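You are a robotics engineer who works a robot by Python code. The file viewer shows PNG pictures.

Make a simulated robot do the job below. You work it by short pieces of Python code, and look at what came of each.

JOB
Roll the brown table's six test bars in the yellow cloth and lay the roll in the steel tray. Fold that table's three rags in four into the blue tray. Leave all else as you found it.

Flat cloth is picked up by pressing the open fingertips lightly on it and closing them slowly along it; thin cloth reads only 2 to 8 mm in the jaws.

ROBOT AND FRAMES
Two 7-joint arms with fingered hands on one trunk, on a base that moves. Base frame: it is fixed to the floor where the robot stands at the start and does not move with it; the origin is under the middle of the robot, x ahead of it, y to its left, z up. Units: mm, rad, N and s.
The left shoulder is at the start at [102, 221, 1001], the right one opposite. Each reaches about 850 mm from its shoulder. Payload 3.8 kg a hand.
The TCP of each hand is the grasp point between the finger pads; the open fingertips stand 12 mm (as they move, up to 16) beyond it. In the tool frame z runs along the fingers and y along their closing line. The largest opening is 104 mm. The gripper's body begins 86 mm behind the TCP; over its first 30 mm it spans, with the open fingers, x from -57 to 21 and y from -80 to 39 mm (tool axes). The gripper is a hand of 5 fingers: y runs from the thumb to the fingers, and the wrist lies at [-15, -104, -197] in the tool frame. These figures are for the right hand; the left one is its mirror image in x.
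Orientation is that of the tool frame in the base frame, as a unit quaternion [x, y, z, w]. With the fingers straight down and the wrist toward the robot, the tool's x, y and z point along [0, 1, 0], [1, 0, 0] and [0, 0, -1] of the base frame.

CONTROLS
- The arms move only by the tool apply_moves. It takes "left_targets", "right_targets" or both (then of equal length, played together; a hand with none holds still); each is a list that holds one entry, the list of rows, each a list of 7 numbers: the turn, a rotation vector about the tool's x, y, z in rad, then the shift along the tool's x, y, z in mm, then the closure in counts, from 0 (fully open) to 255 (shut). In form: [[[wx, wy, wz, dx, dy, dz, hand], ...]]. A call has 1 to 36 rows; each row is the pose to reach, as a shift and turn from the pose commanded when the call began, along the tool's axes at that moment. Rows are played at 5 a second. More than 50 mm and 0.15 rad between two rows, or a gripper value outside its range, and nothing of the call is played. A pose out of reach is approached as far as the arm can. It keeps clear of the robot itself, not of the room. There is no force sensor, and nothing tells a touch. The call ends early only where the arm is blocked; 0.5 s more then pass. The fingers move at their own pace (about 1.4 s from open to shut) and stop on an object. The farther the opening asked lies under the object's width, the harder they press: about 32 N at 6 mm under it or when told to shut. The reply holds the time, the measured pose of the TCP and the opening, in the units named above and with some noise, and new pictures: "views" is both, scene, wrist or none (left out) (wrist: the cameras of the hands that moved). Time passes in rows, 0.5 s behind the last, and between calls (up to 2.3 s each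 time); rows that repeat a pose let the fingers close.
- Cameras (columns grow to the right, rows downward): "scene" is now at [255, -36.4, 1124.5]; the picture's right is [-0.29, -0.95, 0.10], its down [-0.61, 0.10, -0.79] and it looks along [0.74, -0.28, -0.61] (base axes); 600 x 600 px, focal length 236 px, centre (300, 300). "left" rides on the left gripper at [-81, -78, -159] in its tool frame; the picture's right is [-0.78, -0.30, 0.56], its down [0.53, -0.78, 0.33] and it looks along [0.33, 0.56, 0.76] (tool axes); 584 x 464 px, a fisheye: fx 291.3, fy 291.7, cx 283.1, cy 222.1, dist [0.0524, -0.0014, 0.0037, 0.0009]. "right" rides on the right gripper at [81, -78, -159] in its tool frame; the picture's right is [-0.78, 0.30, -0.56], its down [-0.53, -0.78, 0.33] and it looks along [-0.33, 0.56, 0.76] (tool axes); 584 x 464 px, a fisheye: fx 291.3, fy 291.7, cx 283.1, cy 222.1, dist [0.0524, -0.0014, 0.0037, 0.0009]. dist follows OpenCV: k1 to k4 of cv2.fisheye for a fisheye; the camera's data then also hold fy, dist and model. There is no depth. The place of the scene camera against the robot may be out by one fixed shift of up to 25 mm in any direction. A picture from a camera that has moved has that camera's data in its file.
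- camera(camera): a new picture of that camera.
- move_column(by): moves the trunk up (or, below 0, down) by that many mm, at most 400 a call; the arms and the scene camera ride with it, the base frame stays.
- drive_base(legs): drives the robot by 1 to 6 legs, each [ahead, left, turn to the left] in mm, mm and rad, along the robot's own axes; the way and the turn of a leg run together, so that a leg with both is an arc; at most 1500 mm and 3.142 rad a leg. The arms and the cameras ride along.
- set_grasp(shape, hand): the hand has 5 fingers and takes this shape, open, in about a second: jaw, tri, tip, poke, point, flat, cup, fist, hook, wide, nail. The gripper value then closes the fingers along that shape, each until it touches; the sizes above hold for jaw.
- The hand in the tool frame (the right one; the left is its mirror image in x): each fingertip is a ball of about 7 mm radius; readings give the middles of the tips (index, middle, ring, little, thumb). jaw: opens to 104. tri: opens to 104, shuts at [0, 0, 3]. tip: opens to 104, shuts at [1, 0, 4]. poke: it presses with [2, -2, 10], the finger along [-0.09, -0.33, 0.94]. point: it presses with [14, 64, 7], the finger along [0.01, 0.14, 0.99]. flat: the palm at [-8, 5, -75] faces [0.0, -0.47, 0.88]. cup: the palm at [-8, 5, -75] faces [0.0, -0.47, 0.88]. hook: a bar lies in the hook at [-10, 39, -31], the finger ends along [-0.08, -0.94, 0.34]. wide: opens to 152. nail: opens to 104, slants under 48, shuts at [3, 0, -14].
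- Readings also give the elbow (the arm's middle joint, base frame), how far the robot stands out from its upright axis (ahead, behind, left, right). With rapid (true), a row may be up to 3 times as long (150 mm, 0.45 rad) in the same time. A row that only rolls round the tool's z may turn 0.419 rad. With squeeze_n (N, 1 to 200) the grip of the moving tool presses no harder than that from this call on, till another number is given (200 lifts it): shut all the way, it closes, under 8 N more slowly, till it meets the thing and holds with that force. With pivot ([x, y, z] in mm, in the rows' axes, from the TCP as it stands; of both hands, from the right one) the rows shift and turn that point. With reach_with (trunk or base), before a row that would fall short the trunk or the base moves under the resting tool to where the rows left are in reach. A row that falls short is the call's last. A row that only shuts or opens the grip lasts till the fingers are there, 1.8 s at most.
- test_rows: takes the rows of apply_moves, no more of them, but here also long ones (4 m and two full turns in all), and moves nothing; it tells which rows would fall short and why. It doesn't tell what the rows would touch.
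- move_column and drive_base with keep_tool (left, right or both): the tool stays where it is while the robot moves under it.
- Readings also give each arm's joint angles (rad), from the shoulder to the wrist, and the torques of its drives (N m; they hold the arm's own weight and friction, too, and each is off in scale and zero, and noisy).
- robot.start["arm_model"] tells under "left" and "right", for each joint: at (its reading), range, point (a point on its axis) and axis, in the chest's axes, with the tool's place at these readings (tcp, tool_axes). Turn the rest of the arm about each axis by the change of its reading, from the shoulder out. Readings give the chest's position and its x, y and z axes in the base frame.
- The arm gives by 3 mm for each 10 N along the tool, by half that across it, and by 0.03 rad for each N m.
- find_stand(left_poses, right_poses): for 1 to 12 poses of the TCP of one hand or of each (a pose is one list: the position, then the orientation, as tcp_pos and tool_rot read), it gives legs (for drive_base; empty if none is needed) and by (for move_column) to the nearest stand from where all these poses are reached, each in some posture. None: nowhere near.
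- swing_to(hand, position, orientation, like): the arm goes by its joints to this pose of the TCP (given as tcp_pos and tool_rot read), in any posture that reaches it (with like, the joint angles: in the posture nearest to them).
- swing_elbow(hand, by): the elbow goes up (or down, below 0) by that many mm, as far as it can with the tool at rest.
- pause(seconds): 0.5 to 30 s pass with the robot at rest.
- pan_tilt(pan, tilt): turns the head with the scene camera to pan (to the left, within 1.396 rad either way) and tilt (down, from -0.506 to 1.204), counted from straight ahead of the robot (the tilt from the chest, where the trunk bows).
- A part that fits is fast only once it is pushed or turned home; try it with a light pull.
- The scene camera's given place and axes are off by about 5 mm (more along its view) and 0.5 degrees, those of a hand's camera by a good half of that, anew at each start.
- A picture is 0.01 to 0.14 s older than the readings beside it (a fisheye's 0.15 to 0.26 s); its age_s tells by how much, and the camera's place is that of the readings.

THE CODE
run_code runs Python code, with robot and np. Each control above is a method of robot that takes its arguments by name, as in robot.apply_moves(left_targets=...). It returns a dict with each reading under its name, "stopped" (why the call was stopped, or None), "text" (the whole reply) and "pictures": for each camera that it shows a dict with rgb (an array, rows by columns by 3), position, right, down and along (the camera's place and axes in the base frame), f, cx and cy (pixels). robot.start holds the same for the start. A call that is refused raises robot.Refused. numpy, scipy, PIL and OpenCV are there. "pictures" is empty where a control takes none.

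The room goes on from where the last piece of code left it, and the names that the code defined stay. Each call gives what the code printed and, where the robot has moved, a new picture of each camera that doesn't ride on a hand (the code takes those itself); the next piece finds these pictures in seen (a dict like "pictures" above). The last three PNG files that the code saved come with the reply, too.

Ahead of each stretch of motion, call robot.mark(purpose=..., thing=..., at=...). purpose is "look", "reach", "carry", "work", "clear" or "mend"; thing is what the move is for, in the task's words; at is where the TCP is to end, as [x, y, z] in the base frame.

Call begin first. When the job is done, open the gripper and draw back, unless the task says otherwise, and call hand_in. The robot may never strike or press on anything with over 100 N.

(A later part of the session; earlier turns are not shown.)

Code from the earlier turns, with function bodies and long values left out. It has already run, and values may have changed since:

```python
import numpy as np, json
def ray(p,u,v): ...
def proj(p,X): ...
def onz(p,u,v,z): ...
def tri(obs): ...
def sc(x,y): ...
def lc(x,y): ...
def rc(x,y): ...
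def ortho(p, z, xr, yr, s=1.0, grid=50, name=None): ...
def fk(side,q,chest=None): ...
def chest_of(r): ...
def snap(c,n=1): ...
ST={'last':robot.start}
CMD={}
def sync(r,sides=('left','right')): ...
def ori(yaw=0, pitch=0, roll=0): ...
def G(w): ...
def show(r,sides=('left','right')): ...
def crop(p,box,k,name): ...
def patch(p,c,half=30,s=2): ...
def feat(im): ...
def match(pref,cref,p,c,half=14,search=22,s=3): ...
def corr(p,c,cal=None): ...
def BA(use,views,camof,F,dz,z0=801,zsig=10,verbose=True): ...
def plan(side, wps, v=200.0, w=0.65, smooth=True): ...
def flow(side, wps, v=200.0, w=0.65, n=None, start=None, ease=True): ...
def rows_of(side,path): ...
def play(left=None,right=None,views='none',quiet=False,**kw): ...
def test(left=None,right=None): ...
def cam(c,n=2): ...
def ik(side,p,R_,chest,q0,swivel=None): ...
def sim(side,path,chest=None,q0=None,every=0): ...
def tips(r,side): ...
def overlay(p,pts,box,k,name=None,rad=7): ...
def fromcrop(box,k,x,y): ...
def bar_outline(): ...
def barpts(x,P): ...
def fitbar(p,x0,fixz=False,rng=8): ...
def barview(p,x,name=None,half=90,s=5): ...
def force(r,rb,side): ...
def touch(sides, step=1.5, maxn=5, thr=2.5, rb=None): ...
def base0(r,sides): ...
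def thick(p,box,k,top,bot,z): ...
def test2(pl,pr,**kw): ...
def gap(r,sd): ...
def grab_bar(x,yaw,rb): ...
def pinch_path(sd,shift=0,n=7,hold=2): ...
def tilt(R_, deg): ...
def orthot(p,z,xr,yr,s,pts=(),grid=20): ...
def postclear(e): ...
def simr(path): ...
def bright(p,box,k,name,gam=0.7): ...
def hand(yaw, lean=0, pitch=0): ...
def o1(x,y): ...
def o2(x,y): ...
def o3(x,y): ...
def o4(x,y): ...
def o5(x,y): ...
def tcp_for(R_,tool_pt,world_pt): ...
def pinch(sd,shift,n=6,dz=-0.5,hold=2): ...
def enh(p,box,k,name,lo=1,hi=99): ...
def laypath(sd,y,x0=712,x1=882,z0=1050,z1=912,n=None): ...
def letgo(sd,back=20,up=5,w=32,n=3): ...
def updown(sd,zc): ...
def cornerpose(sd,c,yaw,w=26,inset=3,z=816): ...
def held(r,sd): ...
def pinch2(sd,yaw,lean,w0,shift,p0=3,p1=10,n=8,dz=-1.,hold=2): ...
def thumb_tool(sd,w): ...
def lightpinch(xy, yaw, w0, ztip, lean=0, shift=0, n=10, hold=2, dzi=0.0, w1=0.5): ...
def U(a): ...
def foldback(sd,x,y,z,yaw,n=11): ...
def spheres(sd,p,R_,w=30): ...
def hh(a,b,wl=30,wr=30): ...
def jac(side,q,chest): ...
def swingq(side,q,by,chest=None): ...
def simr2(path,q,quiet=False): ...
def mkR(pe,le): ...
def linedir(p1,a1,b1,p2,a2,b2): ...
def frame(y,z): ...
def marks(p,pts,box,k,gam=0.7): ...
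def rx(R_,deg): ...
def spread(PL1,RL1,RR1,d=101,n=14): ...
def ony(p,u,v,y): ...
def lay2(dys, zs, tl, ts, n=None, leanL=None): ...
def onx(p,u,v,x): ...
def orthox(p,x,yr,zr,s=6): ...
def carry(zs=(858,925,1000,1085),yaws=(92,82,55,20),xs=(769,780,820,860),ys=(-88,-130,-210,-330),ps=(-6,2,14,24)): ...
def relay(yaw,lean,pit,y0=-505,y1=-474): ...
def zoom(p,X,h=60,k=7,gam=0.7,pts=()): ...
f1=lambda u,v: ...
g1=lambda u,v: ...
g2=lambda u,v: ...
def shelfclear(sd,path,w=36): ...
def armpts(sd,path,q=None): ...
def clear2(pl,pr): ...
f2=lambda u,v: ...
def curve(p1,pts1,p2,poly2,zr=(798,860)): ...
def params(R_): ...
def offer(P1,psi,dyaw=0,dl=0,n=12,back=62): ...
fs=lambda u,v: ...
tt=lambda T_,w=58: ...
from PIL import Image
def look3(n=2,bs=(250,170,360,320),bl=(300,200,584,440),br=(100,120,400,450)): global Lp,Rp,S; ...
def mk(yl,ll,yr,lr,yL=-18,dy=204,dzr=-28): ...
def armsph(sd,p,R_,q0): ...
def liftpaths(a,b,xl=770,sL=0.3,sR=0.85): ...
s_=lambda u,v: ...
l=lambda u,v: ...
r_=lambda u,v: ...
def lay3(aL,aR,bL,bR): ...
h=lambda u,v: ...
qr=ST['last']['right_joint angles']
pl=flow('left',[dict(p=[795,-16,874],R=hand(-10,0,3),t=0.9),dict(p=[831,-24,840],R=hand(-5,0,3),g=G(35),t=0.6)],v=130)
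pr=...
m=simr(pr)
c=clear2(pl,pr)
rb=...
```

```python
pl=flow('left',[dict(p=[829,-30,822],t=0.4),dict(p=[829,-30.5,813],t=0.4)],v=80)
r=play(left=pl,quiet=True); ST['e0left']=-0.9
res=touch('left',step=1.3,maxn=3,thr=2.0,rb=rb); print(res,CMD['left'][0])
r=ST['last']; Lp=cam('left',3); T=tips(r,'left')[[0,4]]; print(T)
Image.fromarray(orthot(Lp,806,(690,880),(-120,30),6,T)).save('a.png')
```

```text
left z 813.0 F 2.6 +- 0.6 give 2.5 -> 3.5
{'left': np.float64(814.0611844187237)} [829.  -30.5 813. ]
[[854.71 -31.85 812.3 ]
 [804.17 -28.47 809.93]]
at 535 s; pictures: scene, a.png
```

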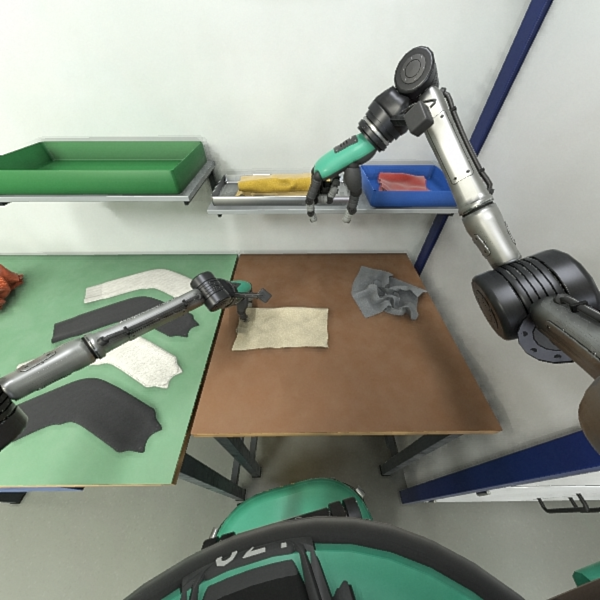

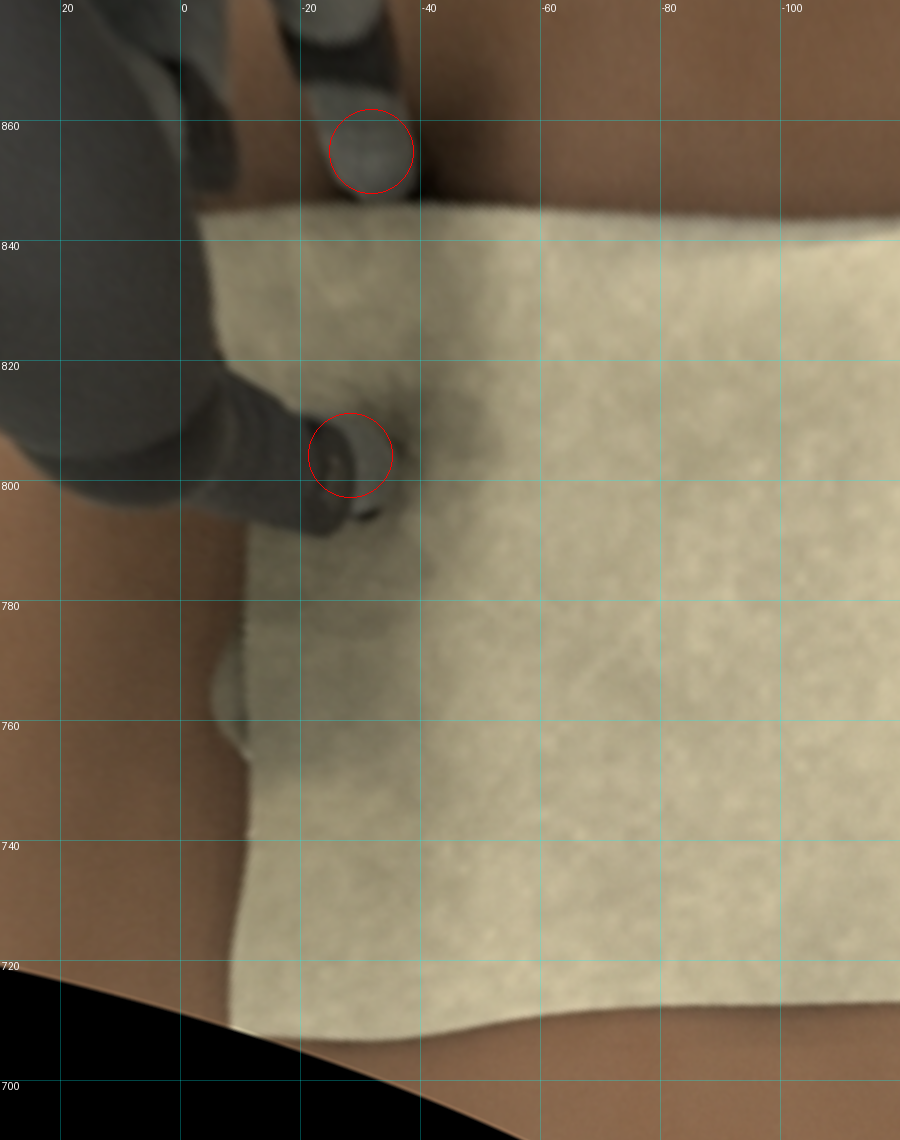

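```python
p=CMD['left'][0].copy(); d=U(-5); pl=[]
for t in np.linspace(0,1,9)[1:]:
    w=35+(0.5-35)*t; pit=3-4*min(1,t*4)+2*max(0,t-0.5)/0.5
    z=813-(25*np.sin(np.radians(3)))+(w/2+7)*np.sin(np.radians(pit))+0.3*t
    pl.append((np.array([*(p+d*8.5*t)[:2],z]),hand(-5,0,pit),G(w)))
pl+=[pl[-1]]*2
r=play(left=pl,squeeze_n=14); print(held(r,'left'),force(r,rb,'left'))
Lp=cam('left',3); Rp=cam('right',3); T=tips(r,'left')[[0,4]]; print(T)
Image.fromarray(orthot(Lp,806,(690,880),(-180,30),5,T)).save('a.png'); crop(Lp,(240,200,420,400),5,'b.png'); crop(Rp,(90,140,270,340),5,'c.png')
```

```text
t 537.6 stopped None base [253.9, -176.7, 0.202] chest [244.4, -178.9, 1229.4] out [640.0, 360.0, 370.0, 430.0]
  left [838.2 -30.9 812.2] err [0.73 0.34 0.08] [-0.001, 0.002, 0.003] w 8.7 elbow [463.2, 168.1, 1081.8] q [1.079, 0.36, -1.374, 1.223, 0.63, -0.859, 0.775]
14.8 (1.9736337727925635, 0.5942838591462245)
[[845.33 -32.65 809.23]
 [830.54 -31.41 811.06]]
at 538 s; pictures: scene, a.png, b.png, c.png
```

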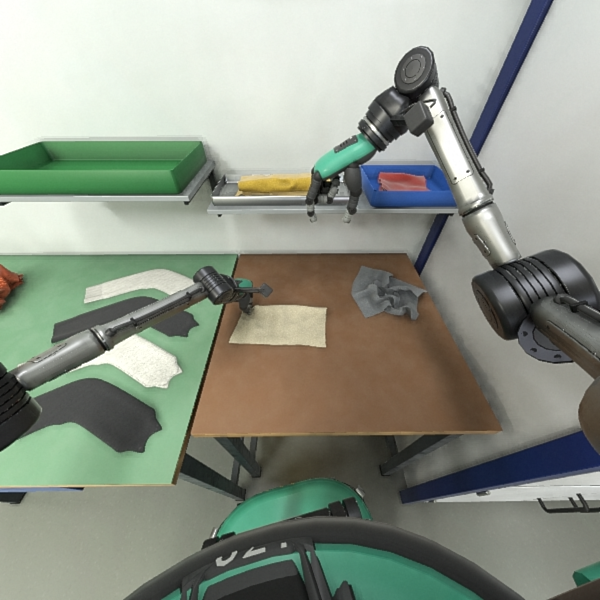

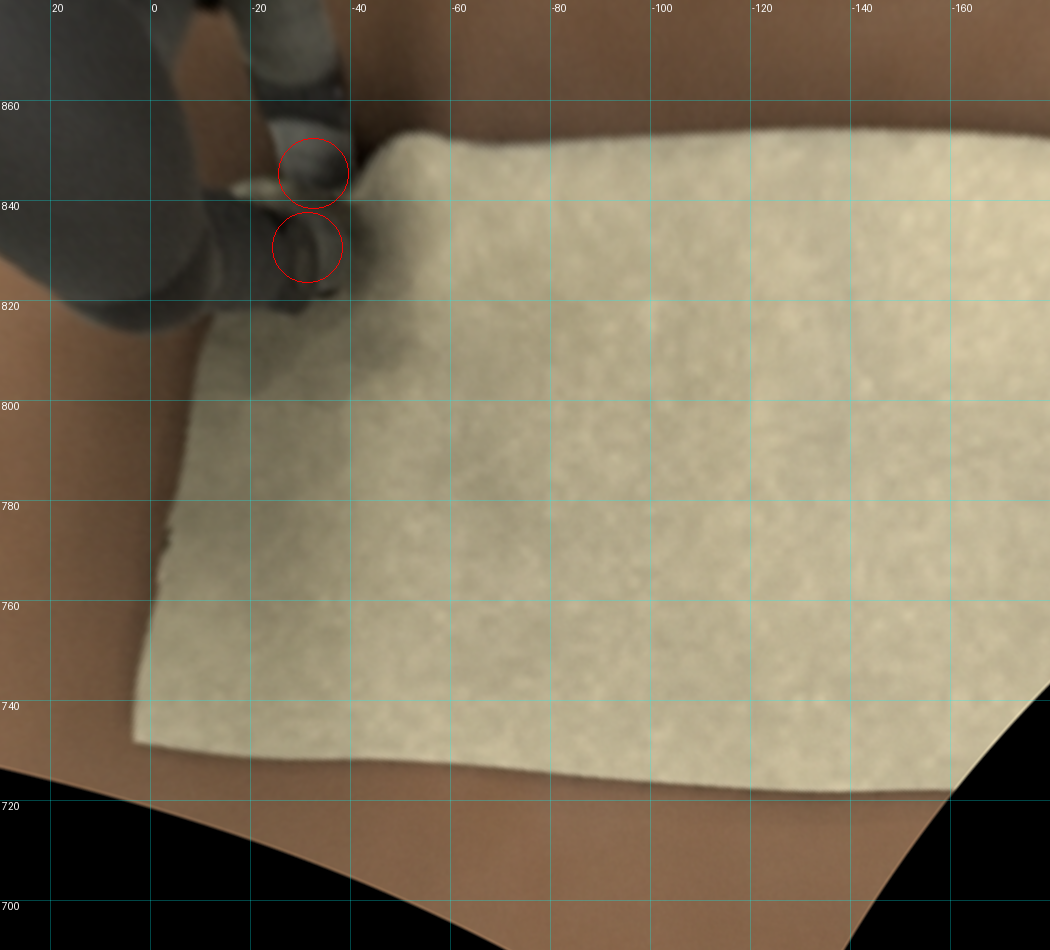

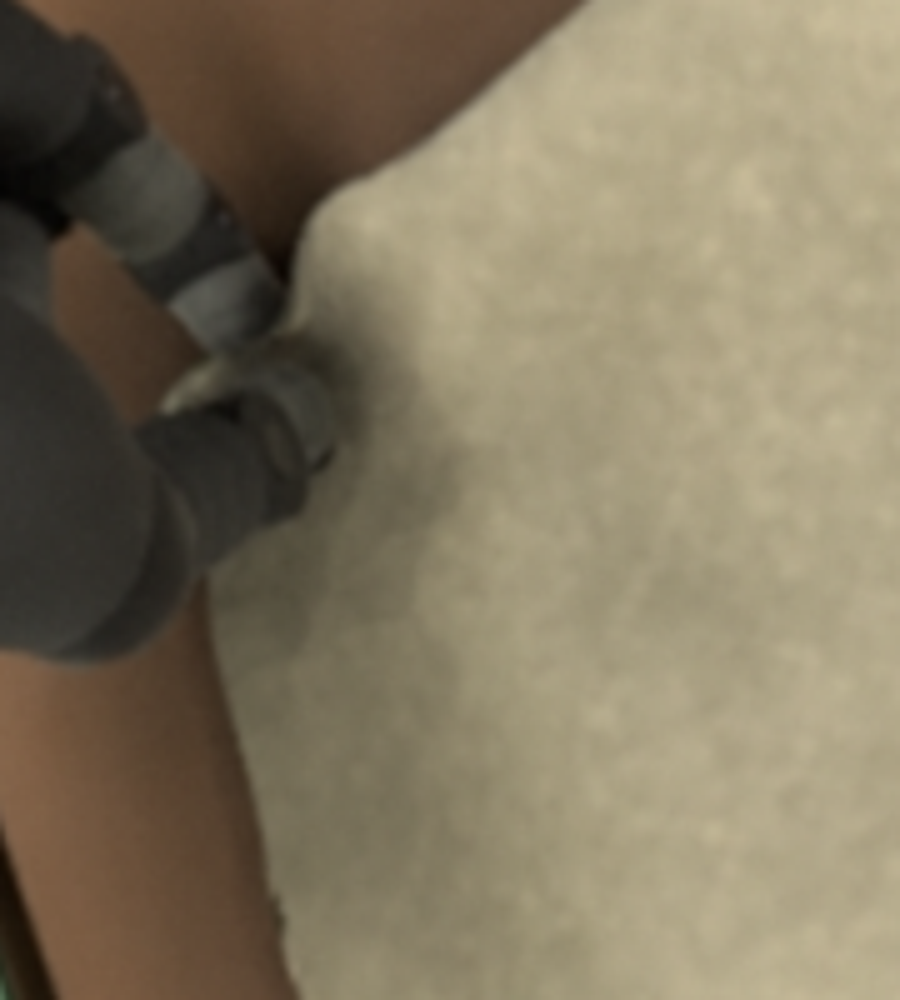

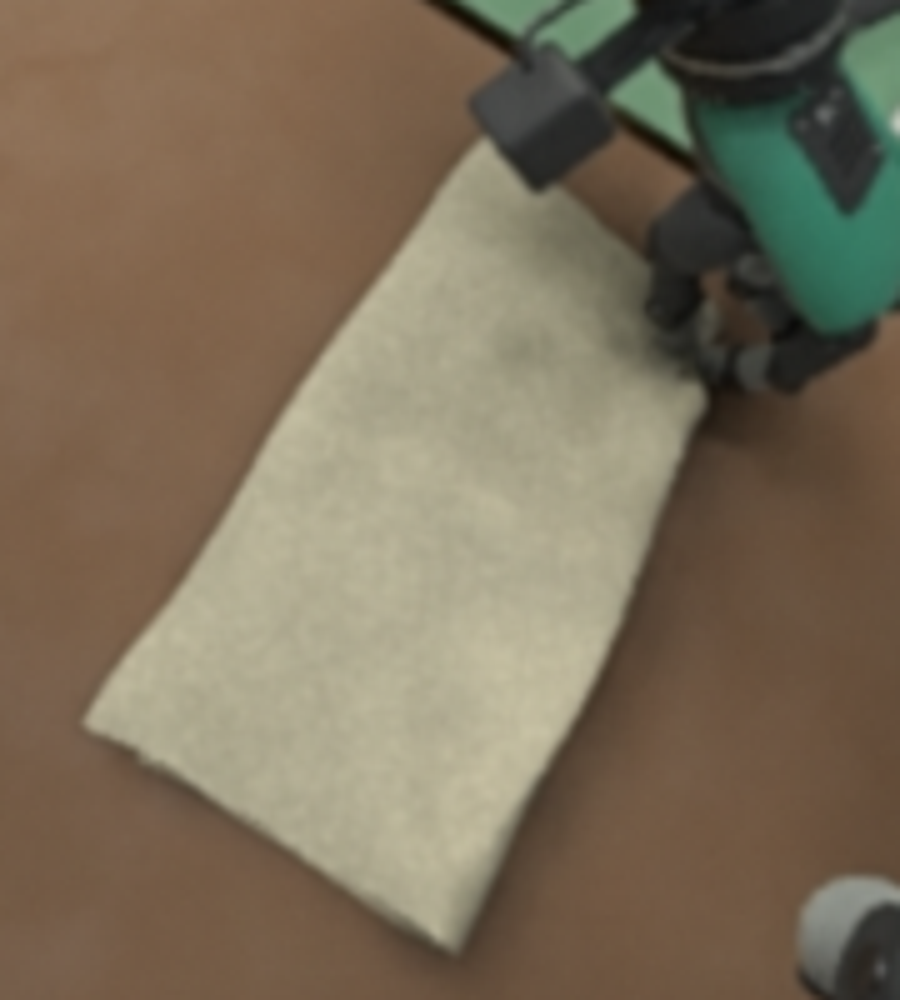

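```python
pl=flow('left',[dict(p=[833,-38,850],R=hand(-8,-4),t=0.6),dict(p=[805,-80,950],R=hand(-30,-22),t=0.8),dict(p=[755,-135,1050],R=hand(-65,-42),t=0.9),dict(p=[722,-160,1085],R=hand(-84,-50),t=0.7)],v=130)
sim('left',pl); c=clear2(pl,[tuple(CMD['right'])]); print(len(pl),c)
t=robot.test_rows(left_targets=[rows_of('left',pl)])['text']; print(t[:200])
if 'fall short' not in t and min(c[0])>15:
    robot.mark(purpose='work',thing='cream rag',at=[722,-160,1085])
    r=play(left=pl); print(held(r,'left'))
    S=cam('scene',1);Lp=cam('left',1);Rp=cam('right',1)
    crop(S,(200,170,400,370),5,'a.png'); Image.fromarray(Lp['rgb']).resize((1168,928),Image.LANCZOS).save('b.png');Image.fromarray(Rp['rgb']).resize((1168,928),Image.LANCZOS).save('c.png')
```

```text
left end elbow [ 459.43  238.74 1207.67] wrist [ 570.41  -70.94 1223.25] q [1.55, 0.62, -1.5, 2.14, 0.77, -0.85, -0.18] worst 0.2 min-y elbow [ 464.62  169.89 1085.98]
17 ([132, 123, 113, 111, 110, 110, 84, 63, 50, 41, 37, 35, 35, 44, 56, 70, 84], -528)
every row is in reach
left fingertips at the last pose, as now bent (base frame): [[724.0, -167.0, 1081.0], [683.0, -161.0, 1130.0], [688.0, -159.0, 1146.0], [691.0, -158.0, 1159.0], [722.0, -152.0, 1
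t 541.4 stopped None base [253.9, -176.7, 0.202] chest [244.3, -178.6, 1229.3] out [610.0, 360.0, 420.0, 430.0]
  left [ 722.2 -159.  1084.8] err [ 0.2  1.  -0.2] [0.003, -0.002, 0.002] w 8.7 elbow [460.1, 238.9, 1210.2] q [1.564, 0.618, -1.511, 2.138, 0.773, -0.852, -0.178]
13.1
at 542 s; pictures: scene, a.png, b.png, c.png
```

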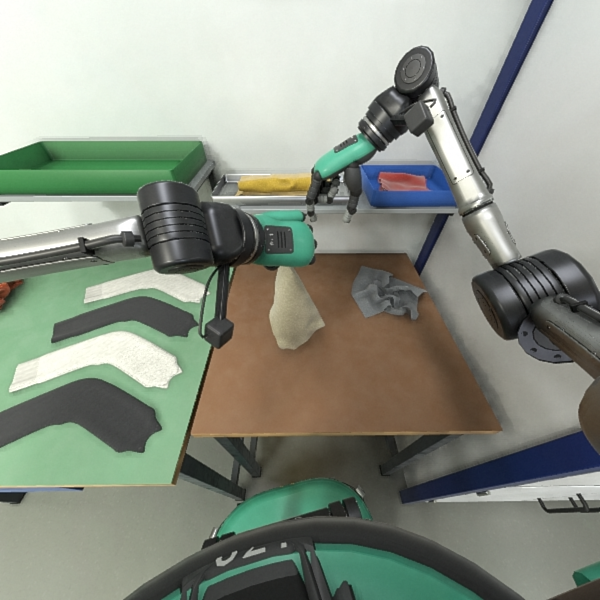

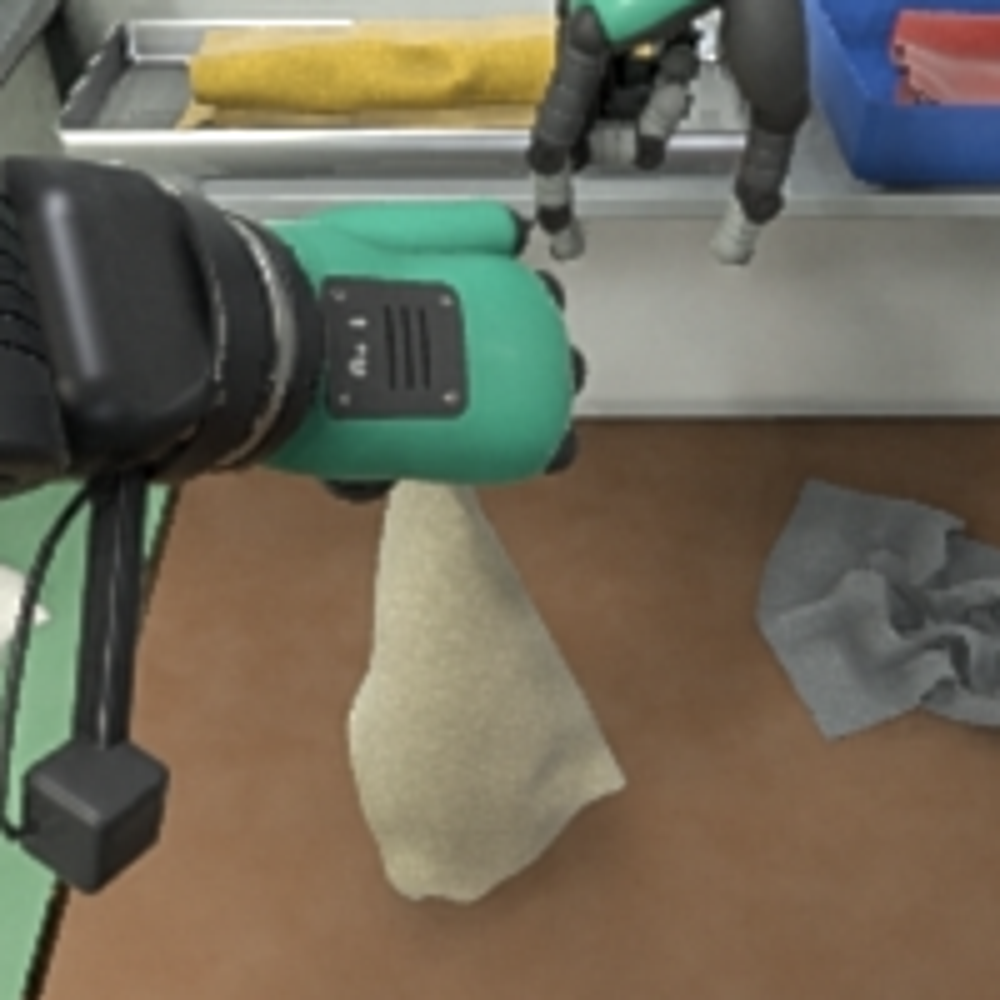

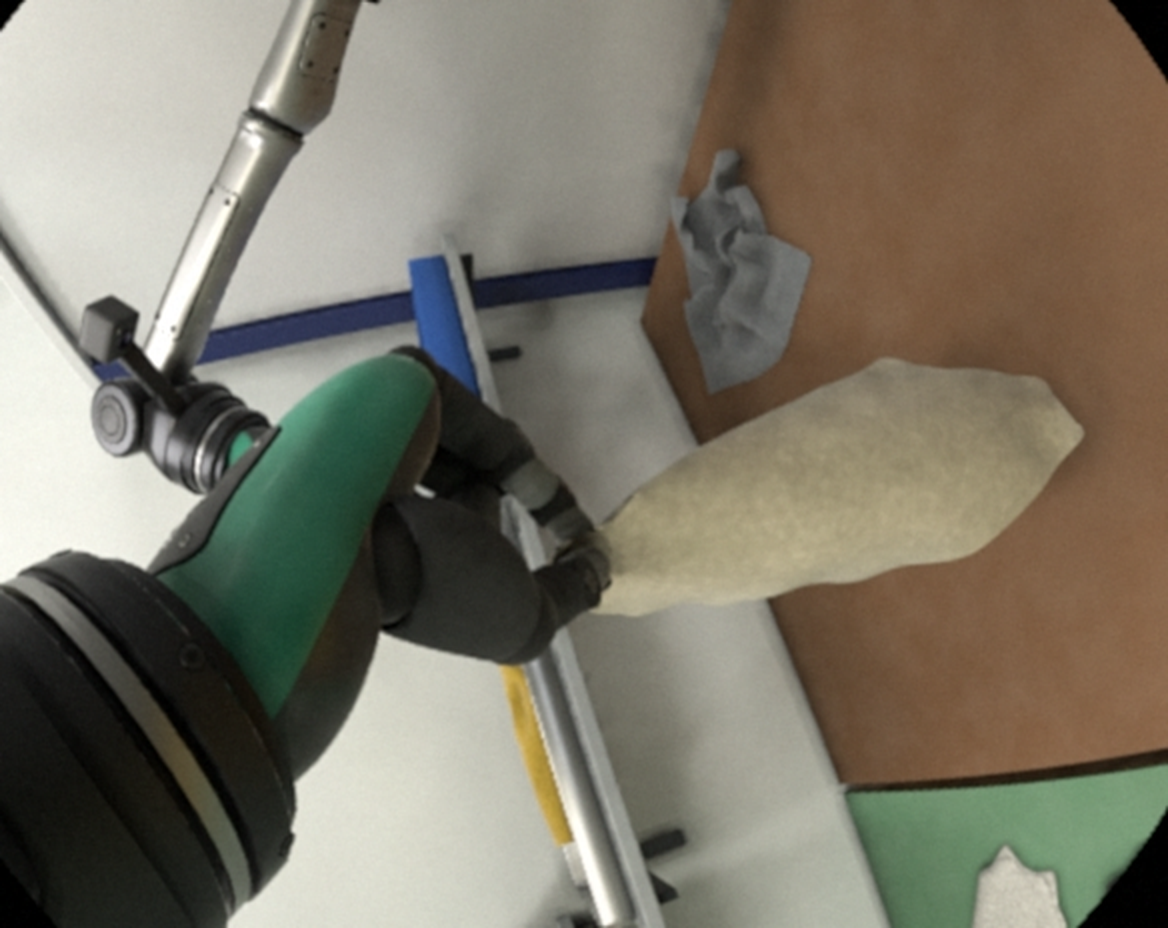

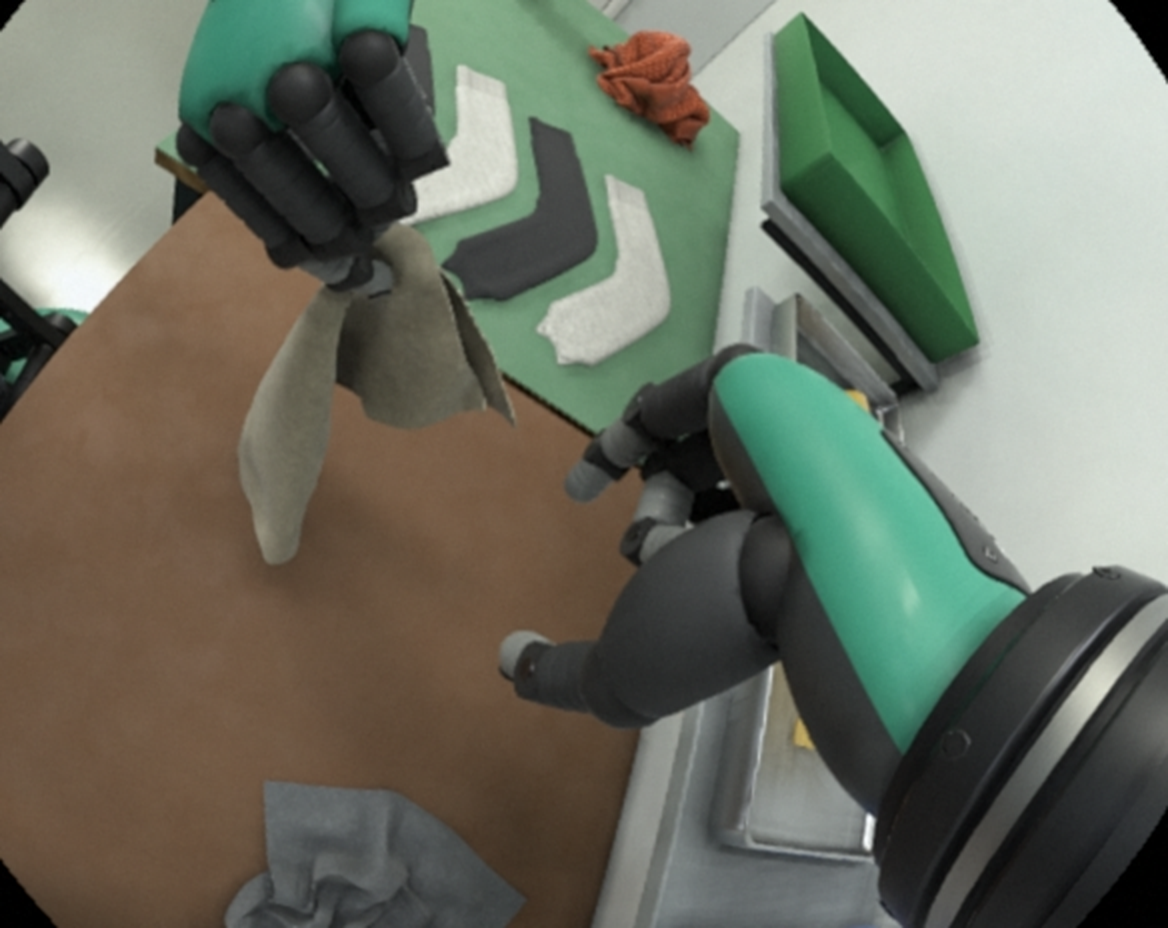

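```python
R1p=cam('right',4); S=cam('scene',4); Lp=cam('left',3)
enh(R1p,(150,100,290,240),8,'c.png',0.5,99.5); crop(S,(250,230,340,360),7,'a.png')
print(R1p['position'],tips(ST['last'],'left')[[0,4]])
```

```text
[ 735.75 -313.86 1262.83] [[ 724.54 -165.78 1082.5 ]
 [ 721.88 -152.89 1083.5 ]]
at 545 s; pictures: c.png, a.png
```

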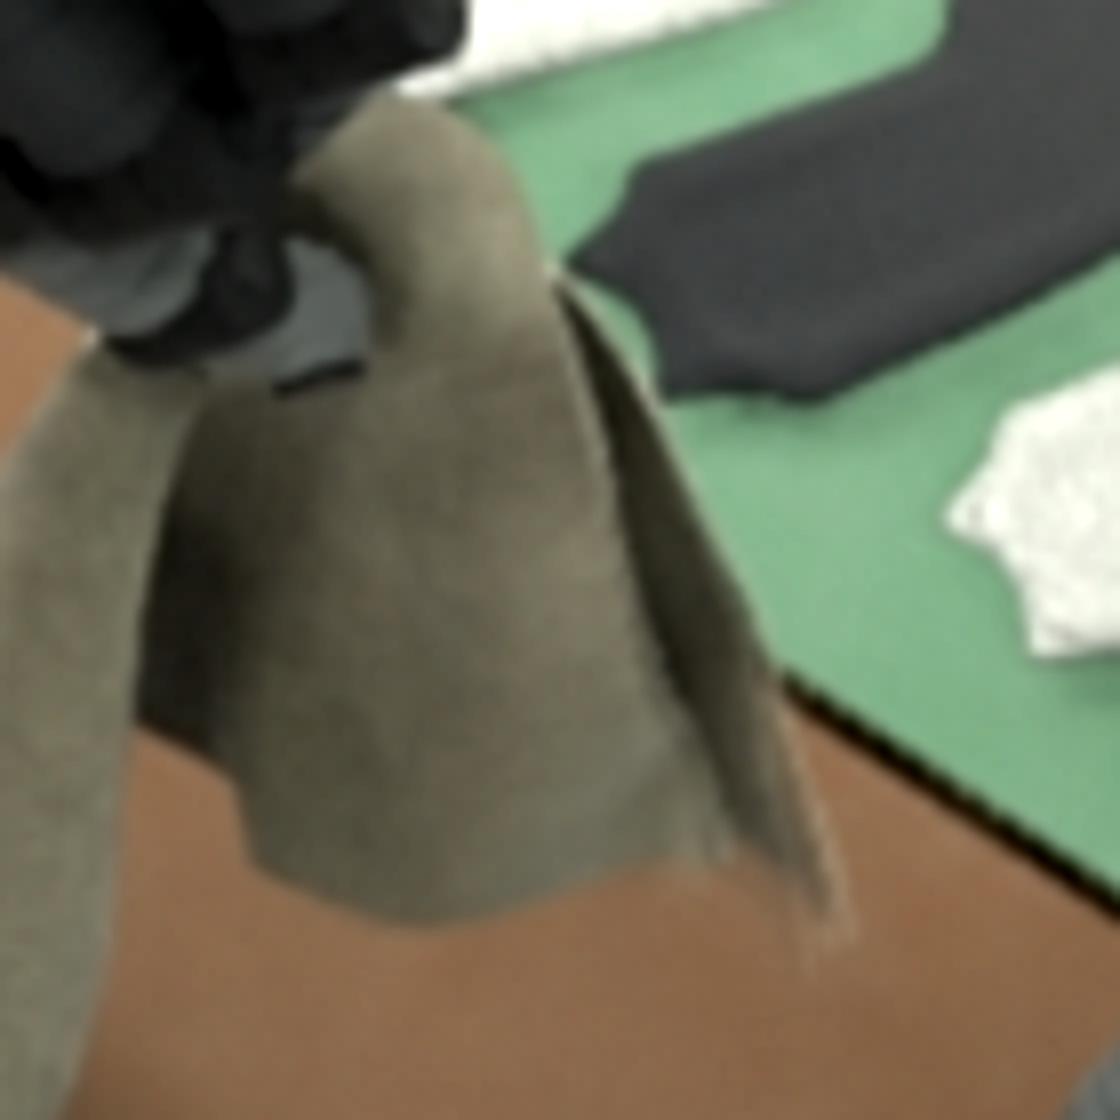

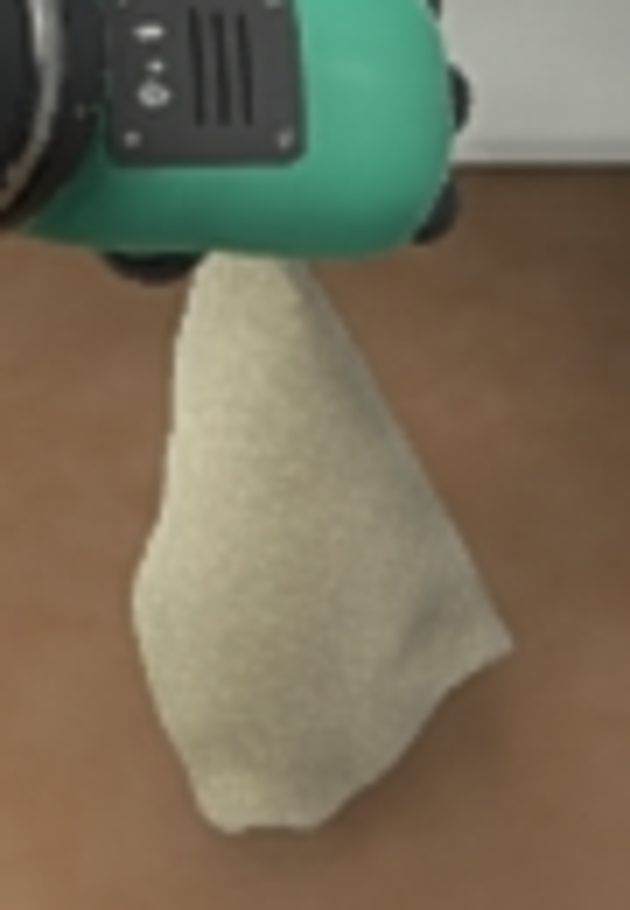

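```python
R1p=cam('right',3); enh(R1p,(150,100,290,240),8,'c.png',0.5,99.5)
P0=np.array([723,-159,1083.])
for nm,uv in (('A',(239.4,207.8)),('B',(254.4,218.8)),('Amid',(150+620/8,100+540/8)),('Bmid',(150+720/8,100+550/8))):
    print(nm,[(np.round(onz(R1p,*uv,z)).tolist(),int(np.linalg.norm(onz(R1p,*uv,z)-P0))) for z in (1050,1030,1010,990,970)])
```

```text
A [([790.0, -173.0, 1050.0], 76), ([795.0, -160.0, 1030.0], 89), ([801.0, -146.0, 1010.0], 107), ([806.0, -133.0, 990.0], 127), ([811.0, -120.0, 970.0], 148)]
B [([807.0, -174.0, 1050.0], 91), ([814.0, -161.0, 1030.0], 105), ([821.0, -148.0, 1010.0], 122), ([827.0, -135.0, 990.0], 141), ([834.0, -122.0, 970.0], 162)]
Amid [([764.0, -142.0, 1050.0], 55), ([766.0, -126.0, 1030.0], 76), ([769.0, -110.0, 1010.0], 99), ([772.0, -94.0, 990.0], 123), ([774.0, -77.0, 970.0], 148)]
Bmid [([775.0, -135.0, 1050.0], 65), ([778.0, -118.0, 1030.0], 86), ([782.0, -101.0, 1010.0], 110), ([786.0, -84.0, 990.0], 134), ([789.0, -68.0, 970.0], 159)]
at 545 s; pictures: c.png
```

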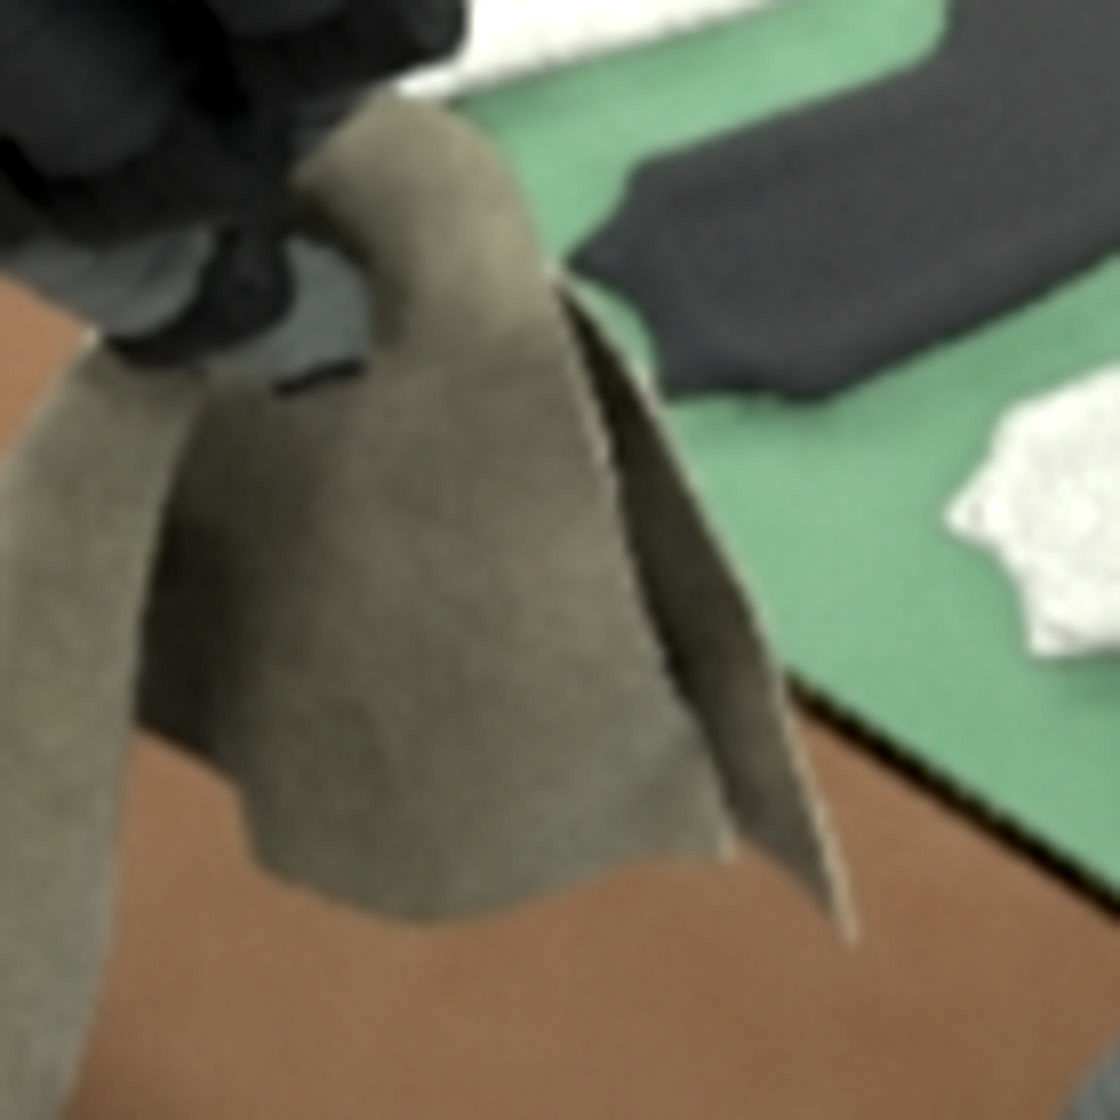

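```python
RG=hand(88,-20)
pr=flow('right',[dict(p=[822,-185,1085],R=hand(88,-10),t=0.5),dict(p=[815,-145,1052],R=RG,g=G(56),t=0.6)],v=130)
m=simr(pr); c=clear2([tuple(CMD['left'])],pr); print(c,shelfclear('right',pr,56))
t=robot.test_rows(right_targets=[rows_of('right',pr)])['text']; print(t[:100])
if 'fall short' not in t and min(c[0])>10 and m>105 and shelfclear('right',pr,56)>10:
    robot.mark(purpose='reach',thing='cream rag',at=[788,-140,1002])
    r=play(right=pr)
    R2p=cam('right',3); S=cam('scene',3); T=tips(r,'right')[[0,4]]; print(T)
    Image.fromarray(marks(R2p,T,(150,150,350,370),5)).save('c.png'); crop(S,(240,200,350,360),6,'a.png')
```

```text
post clearance of the elbow centre 172 at [ 594.42 -449.54 1122.97] end elbow [ 606.08 -382.27 1135.89] q [1.23, 0.23, -0.53, 0.92, 1.36, -1.79, -0.71] err 0.0
([82, 81, 82, 84, 80, 78], -509) 22
every row is in reach
right fingertips at the last pose, as now bent (base frame): [[815.0, -114.0, 
t 546.9 stopped None base [253.9, -176.7, 0.202] chest [244.8, -178.5, 1229.4] out [660.0, 360.0, 420.0, 350.0]
  right [ 815.6 -145.5 1049.8] err [ 0.6 -0.5 -2.2] [0.001, 0.003, 0.006] w 55.7 elbow [606.0, -382.0, 1135.1] q [1.223, 0.225, -0.524, 0.925, 1.349, -1.792, -0.709]
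[[ 815.88 -110.49 1046.06]
 [ 812.45 -182.11 1046.8 ]]
at 547 s; pictures: scene, c.png, a.png
```

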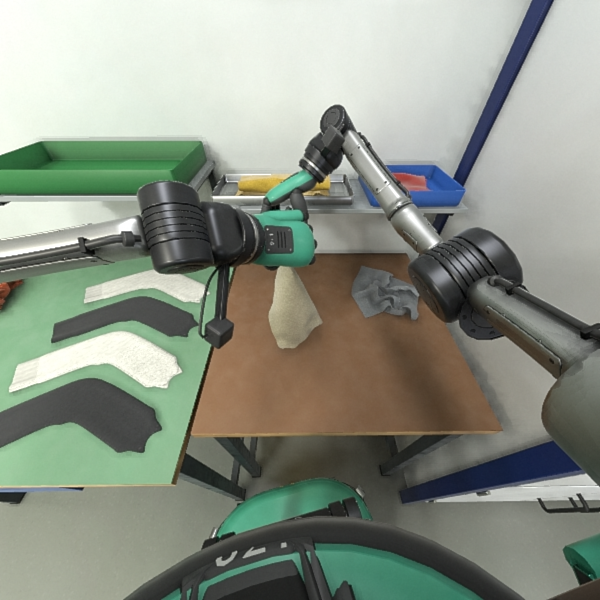

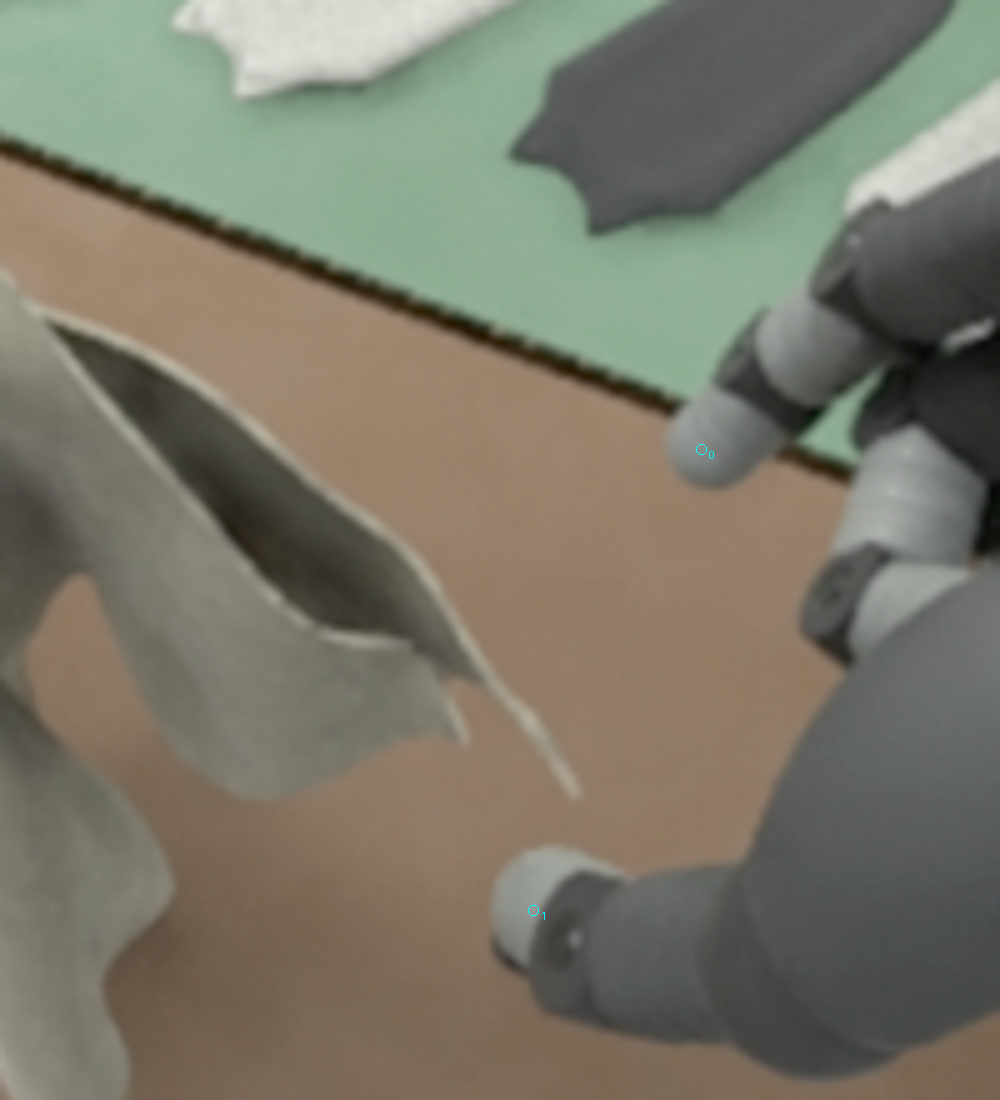

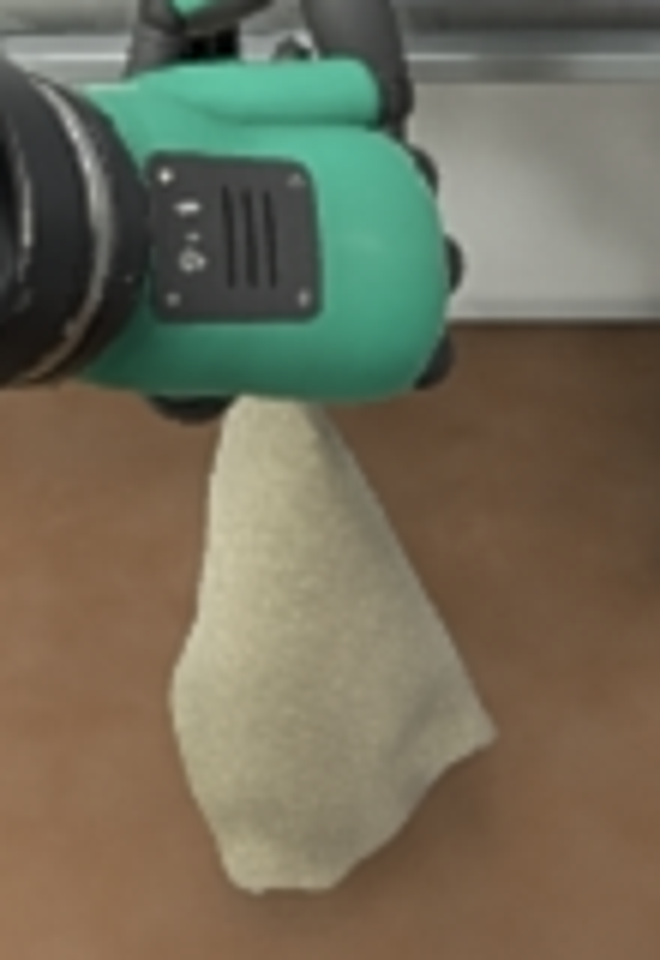

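```python
a=lambda u,v:(150+u/8-0.5,100+v/8-0.5); b=lambda u,v:(150+u/5-0.5,150+v/5-0.5)
print('A',tri([(R1p,*a(733,860)),(R2p,*b(467,745))])); print('B',tri([(R1p,*a(855,945)),(R2p,*b(578,798))]))
pA=[b(*x) for x in [(20,300),(100,400),(200,520),(270,595),(325,635),(410,645),(440,685),(467,745)]]
pB=[b(*x) for x in [(20,300),(120,340),(220,400),(320,490),(400,545),(450,615),(490,680),(535,725),(578,798)]]
print(curve(R1p,[a(*x) for x in [(560,300),(600,440),(635,580),(665,660),(695,730),(715,800)]],R2p,pA,zr=(960,1100)))
print(curve(R1p,[a(*x) for x in [(620,340),(680,460),(740,580),(780,680),(810,790),(835,880)]],R2p,pB,zr=(960,1100)))
pL=[b(*x) for x in [(467,745),(420,738),(350,770),(270,800),(200,770),(140,680),(85,575)]]
print(curve(R1p,[a(*x) for x in [(660,860),(560,890),(430,925),(330,905),(255,860)]],R2p,pL,zr=(880,1050)))
```

```text
A (array([ 797.39, -159.28, 1031.22]), [1.3, 1.3])
B (array([ 814.32, -162.59, 1035.27]), [0.8, 0.8])
[[ 740.83 -154.03 1091.  ]
 [ 752.29 -157.35 1080.75]
 [ 764.2  -159.83 1068.  ]
 [ 772.34 -161.04 1060.75]
 [ 782.23 -154.9  1044.5 ]
 [ 791.14 -152.49 1031.25]]
[[ 748.43 -147.88 1084.5 ]
 [ 761.55 -146.49 1072.75]
 [ 775.55 -146.8  1062.  ]
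 [ 786.69 -149.03 1053.75]
 [ 797.33 -154.74 1046.75]
 [ 807.49 -157.05 1037.25]]
[[ 785.62 -171.28 1042.25]
 [ 779.55 -172.64 1027.25]
 [ 771.67 -169.93  998.25]
 [ 760.64 -166.03  981.25]
 [ 749.67 -157.2   964.25]]
at 547 s; pictures: none, as the robot has not moved
```

```python
PT=np.array([777.5,-156,1036.5])
pr=flow('right',[dict(p=[796,-154,1044],g=G(48),t=0.35),dict(p=PT,g=G(38),t=0.45)],v=100)
pr+=[(PT,RG,G(w)) for w in (28,18,8,0.5,0.5,0.5)]
c=clear2([tuple(CMD['left'])],pr); print(c)
if min(c[0])>8:
    r=play(right=pr,squeeze_n=14); print(held(r,'right'),held(r,'left'))
    Rp=cam('right',3); Lp=cam('left',2); T=tips(r,'right')[[0,4]]; print(T)
    Image.fromarray(marks(Rp,T,(150,150,350,370),5)).save('c.png'); crop(Lp,(200,150,584,400),3,'b.png')
```

```text
([70, 62, 56, 50, 49, 48, 47, 46, 46, 46], -471)
t 550.9 stopped None base [253.9, -176.7, 0.202] chest [244.7, -178.6, 1229.4] out [620.0, 360.0, 420.0, 370.0]
  right [ 778.2 -156.6 1034.8] err [ 0.7 -0.6 -1.7] [-0.001, 0.001, 0.006] w 7.0 elbow [588.0, -410.9, 1092.9] q [1.052, 0.307, -0.49, 1.22, 1.375, -1.799, -0.595]
14.6 12.8
[[ 774.76 -149.76 1033.06]
 [ 776.74 -164.45 1033.73]]
at 551 s; pictures: scene, c.png, b.png
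```

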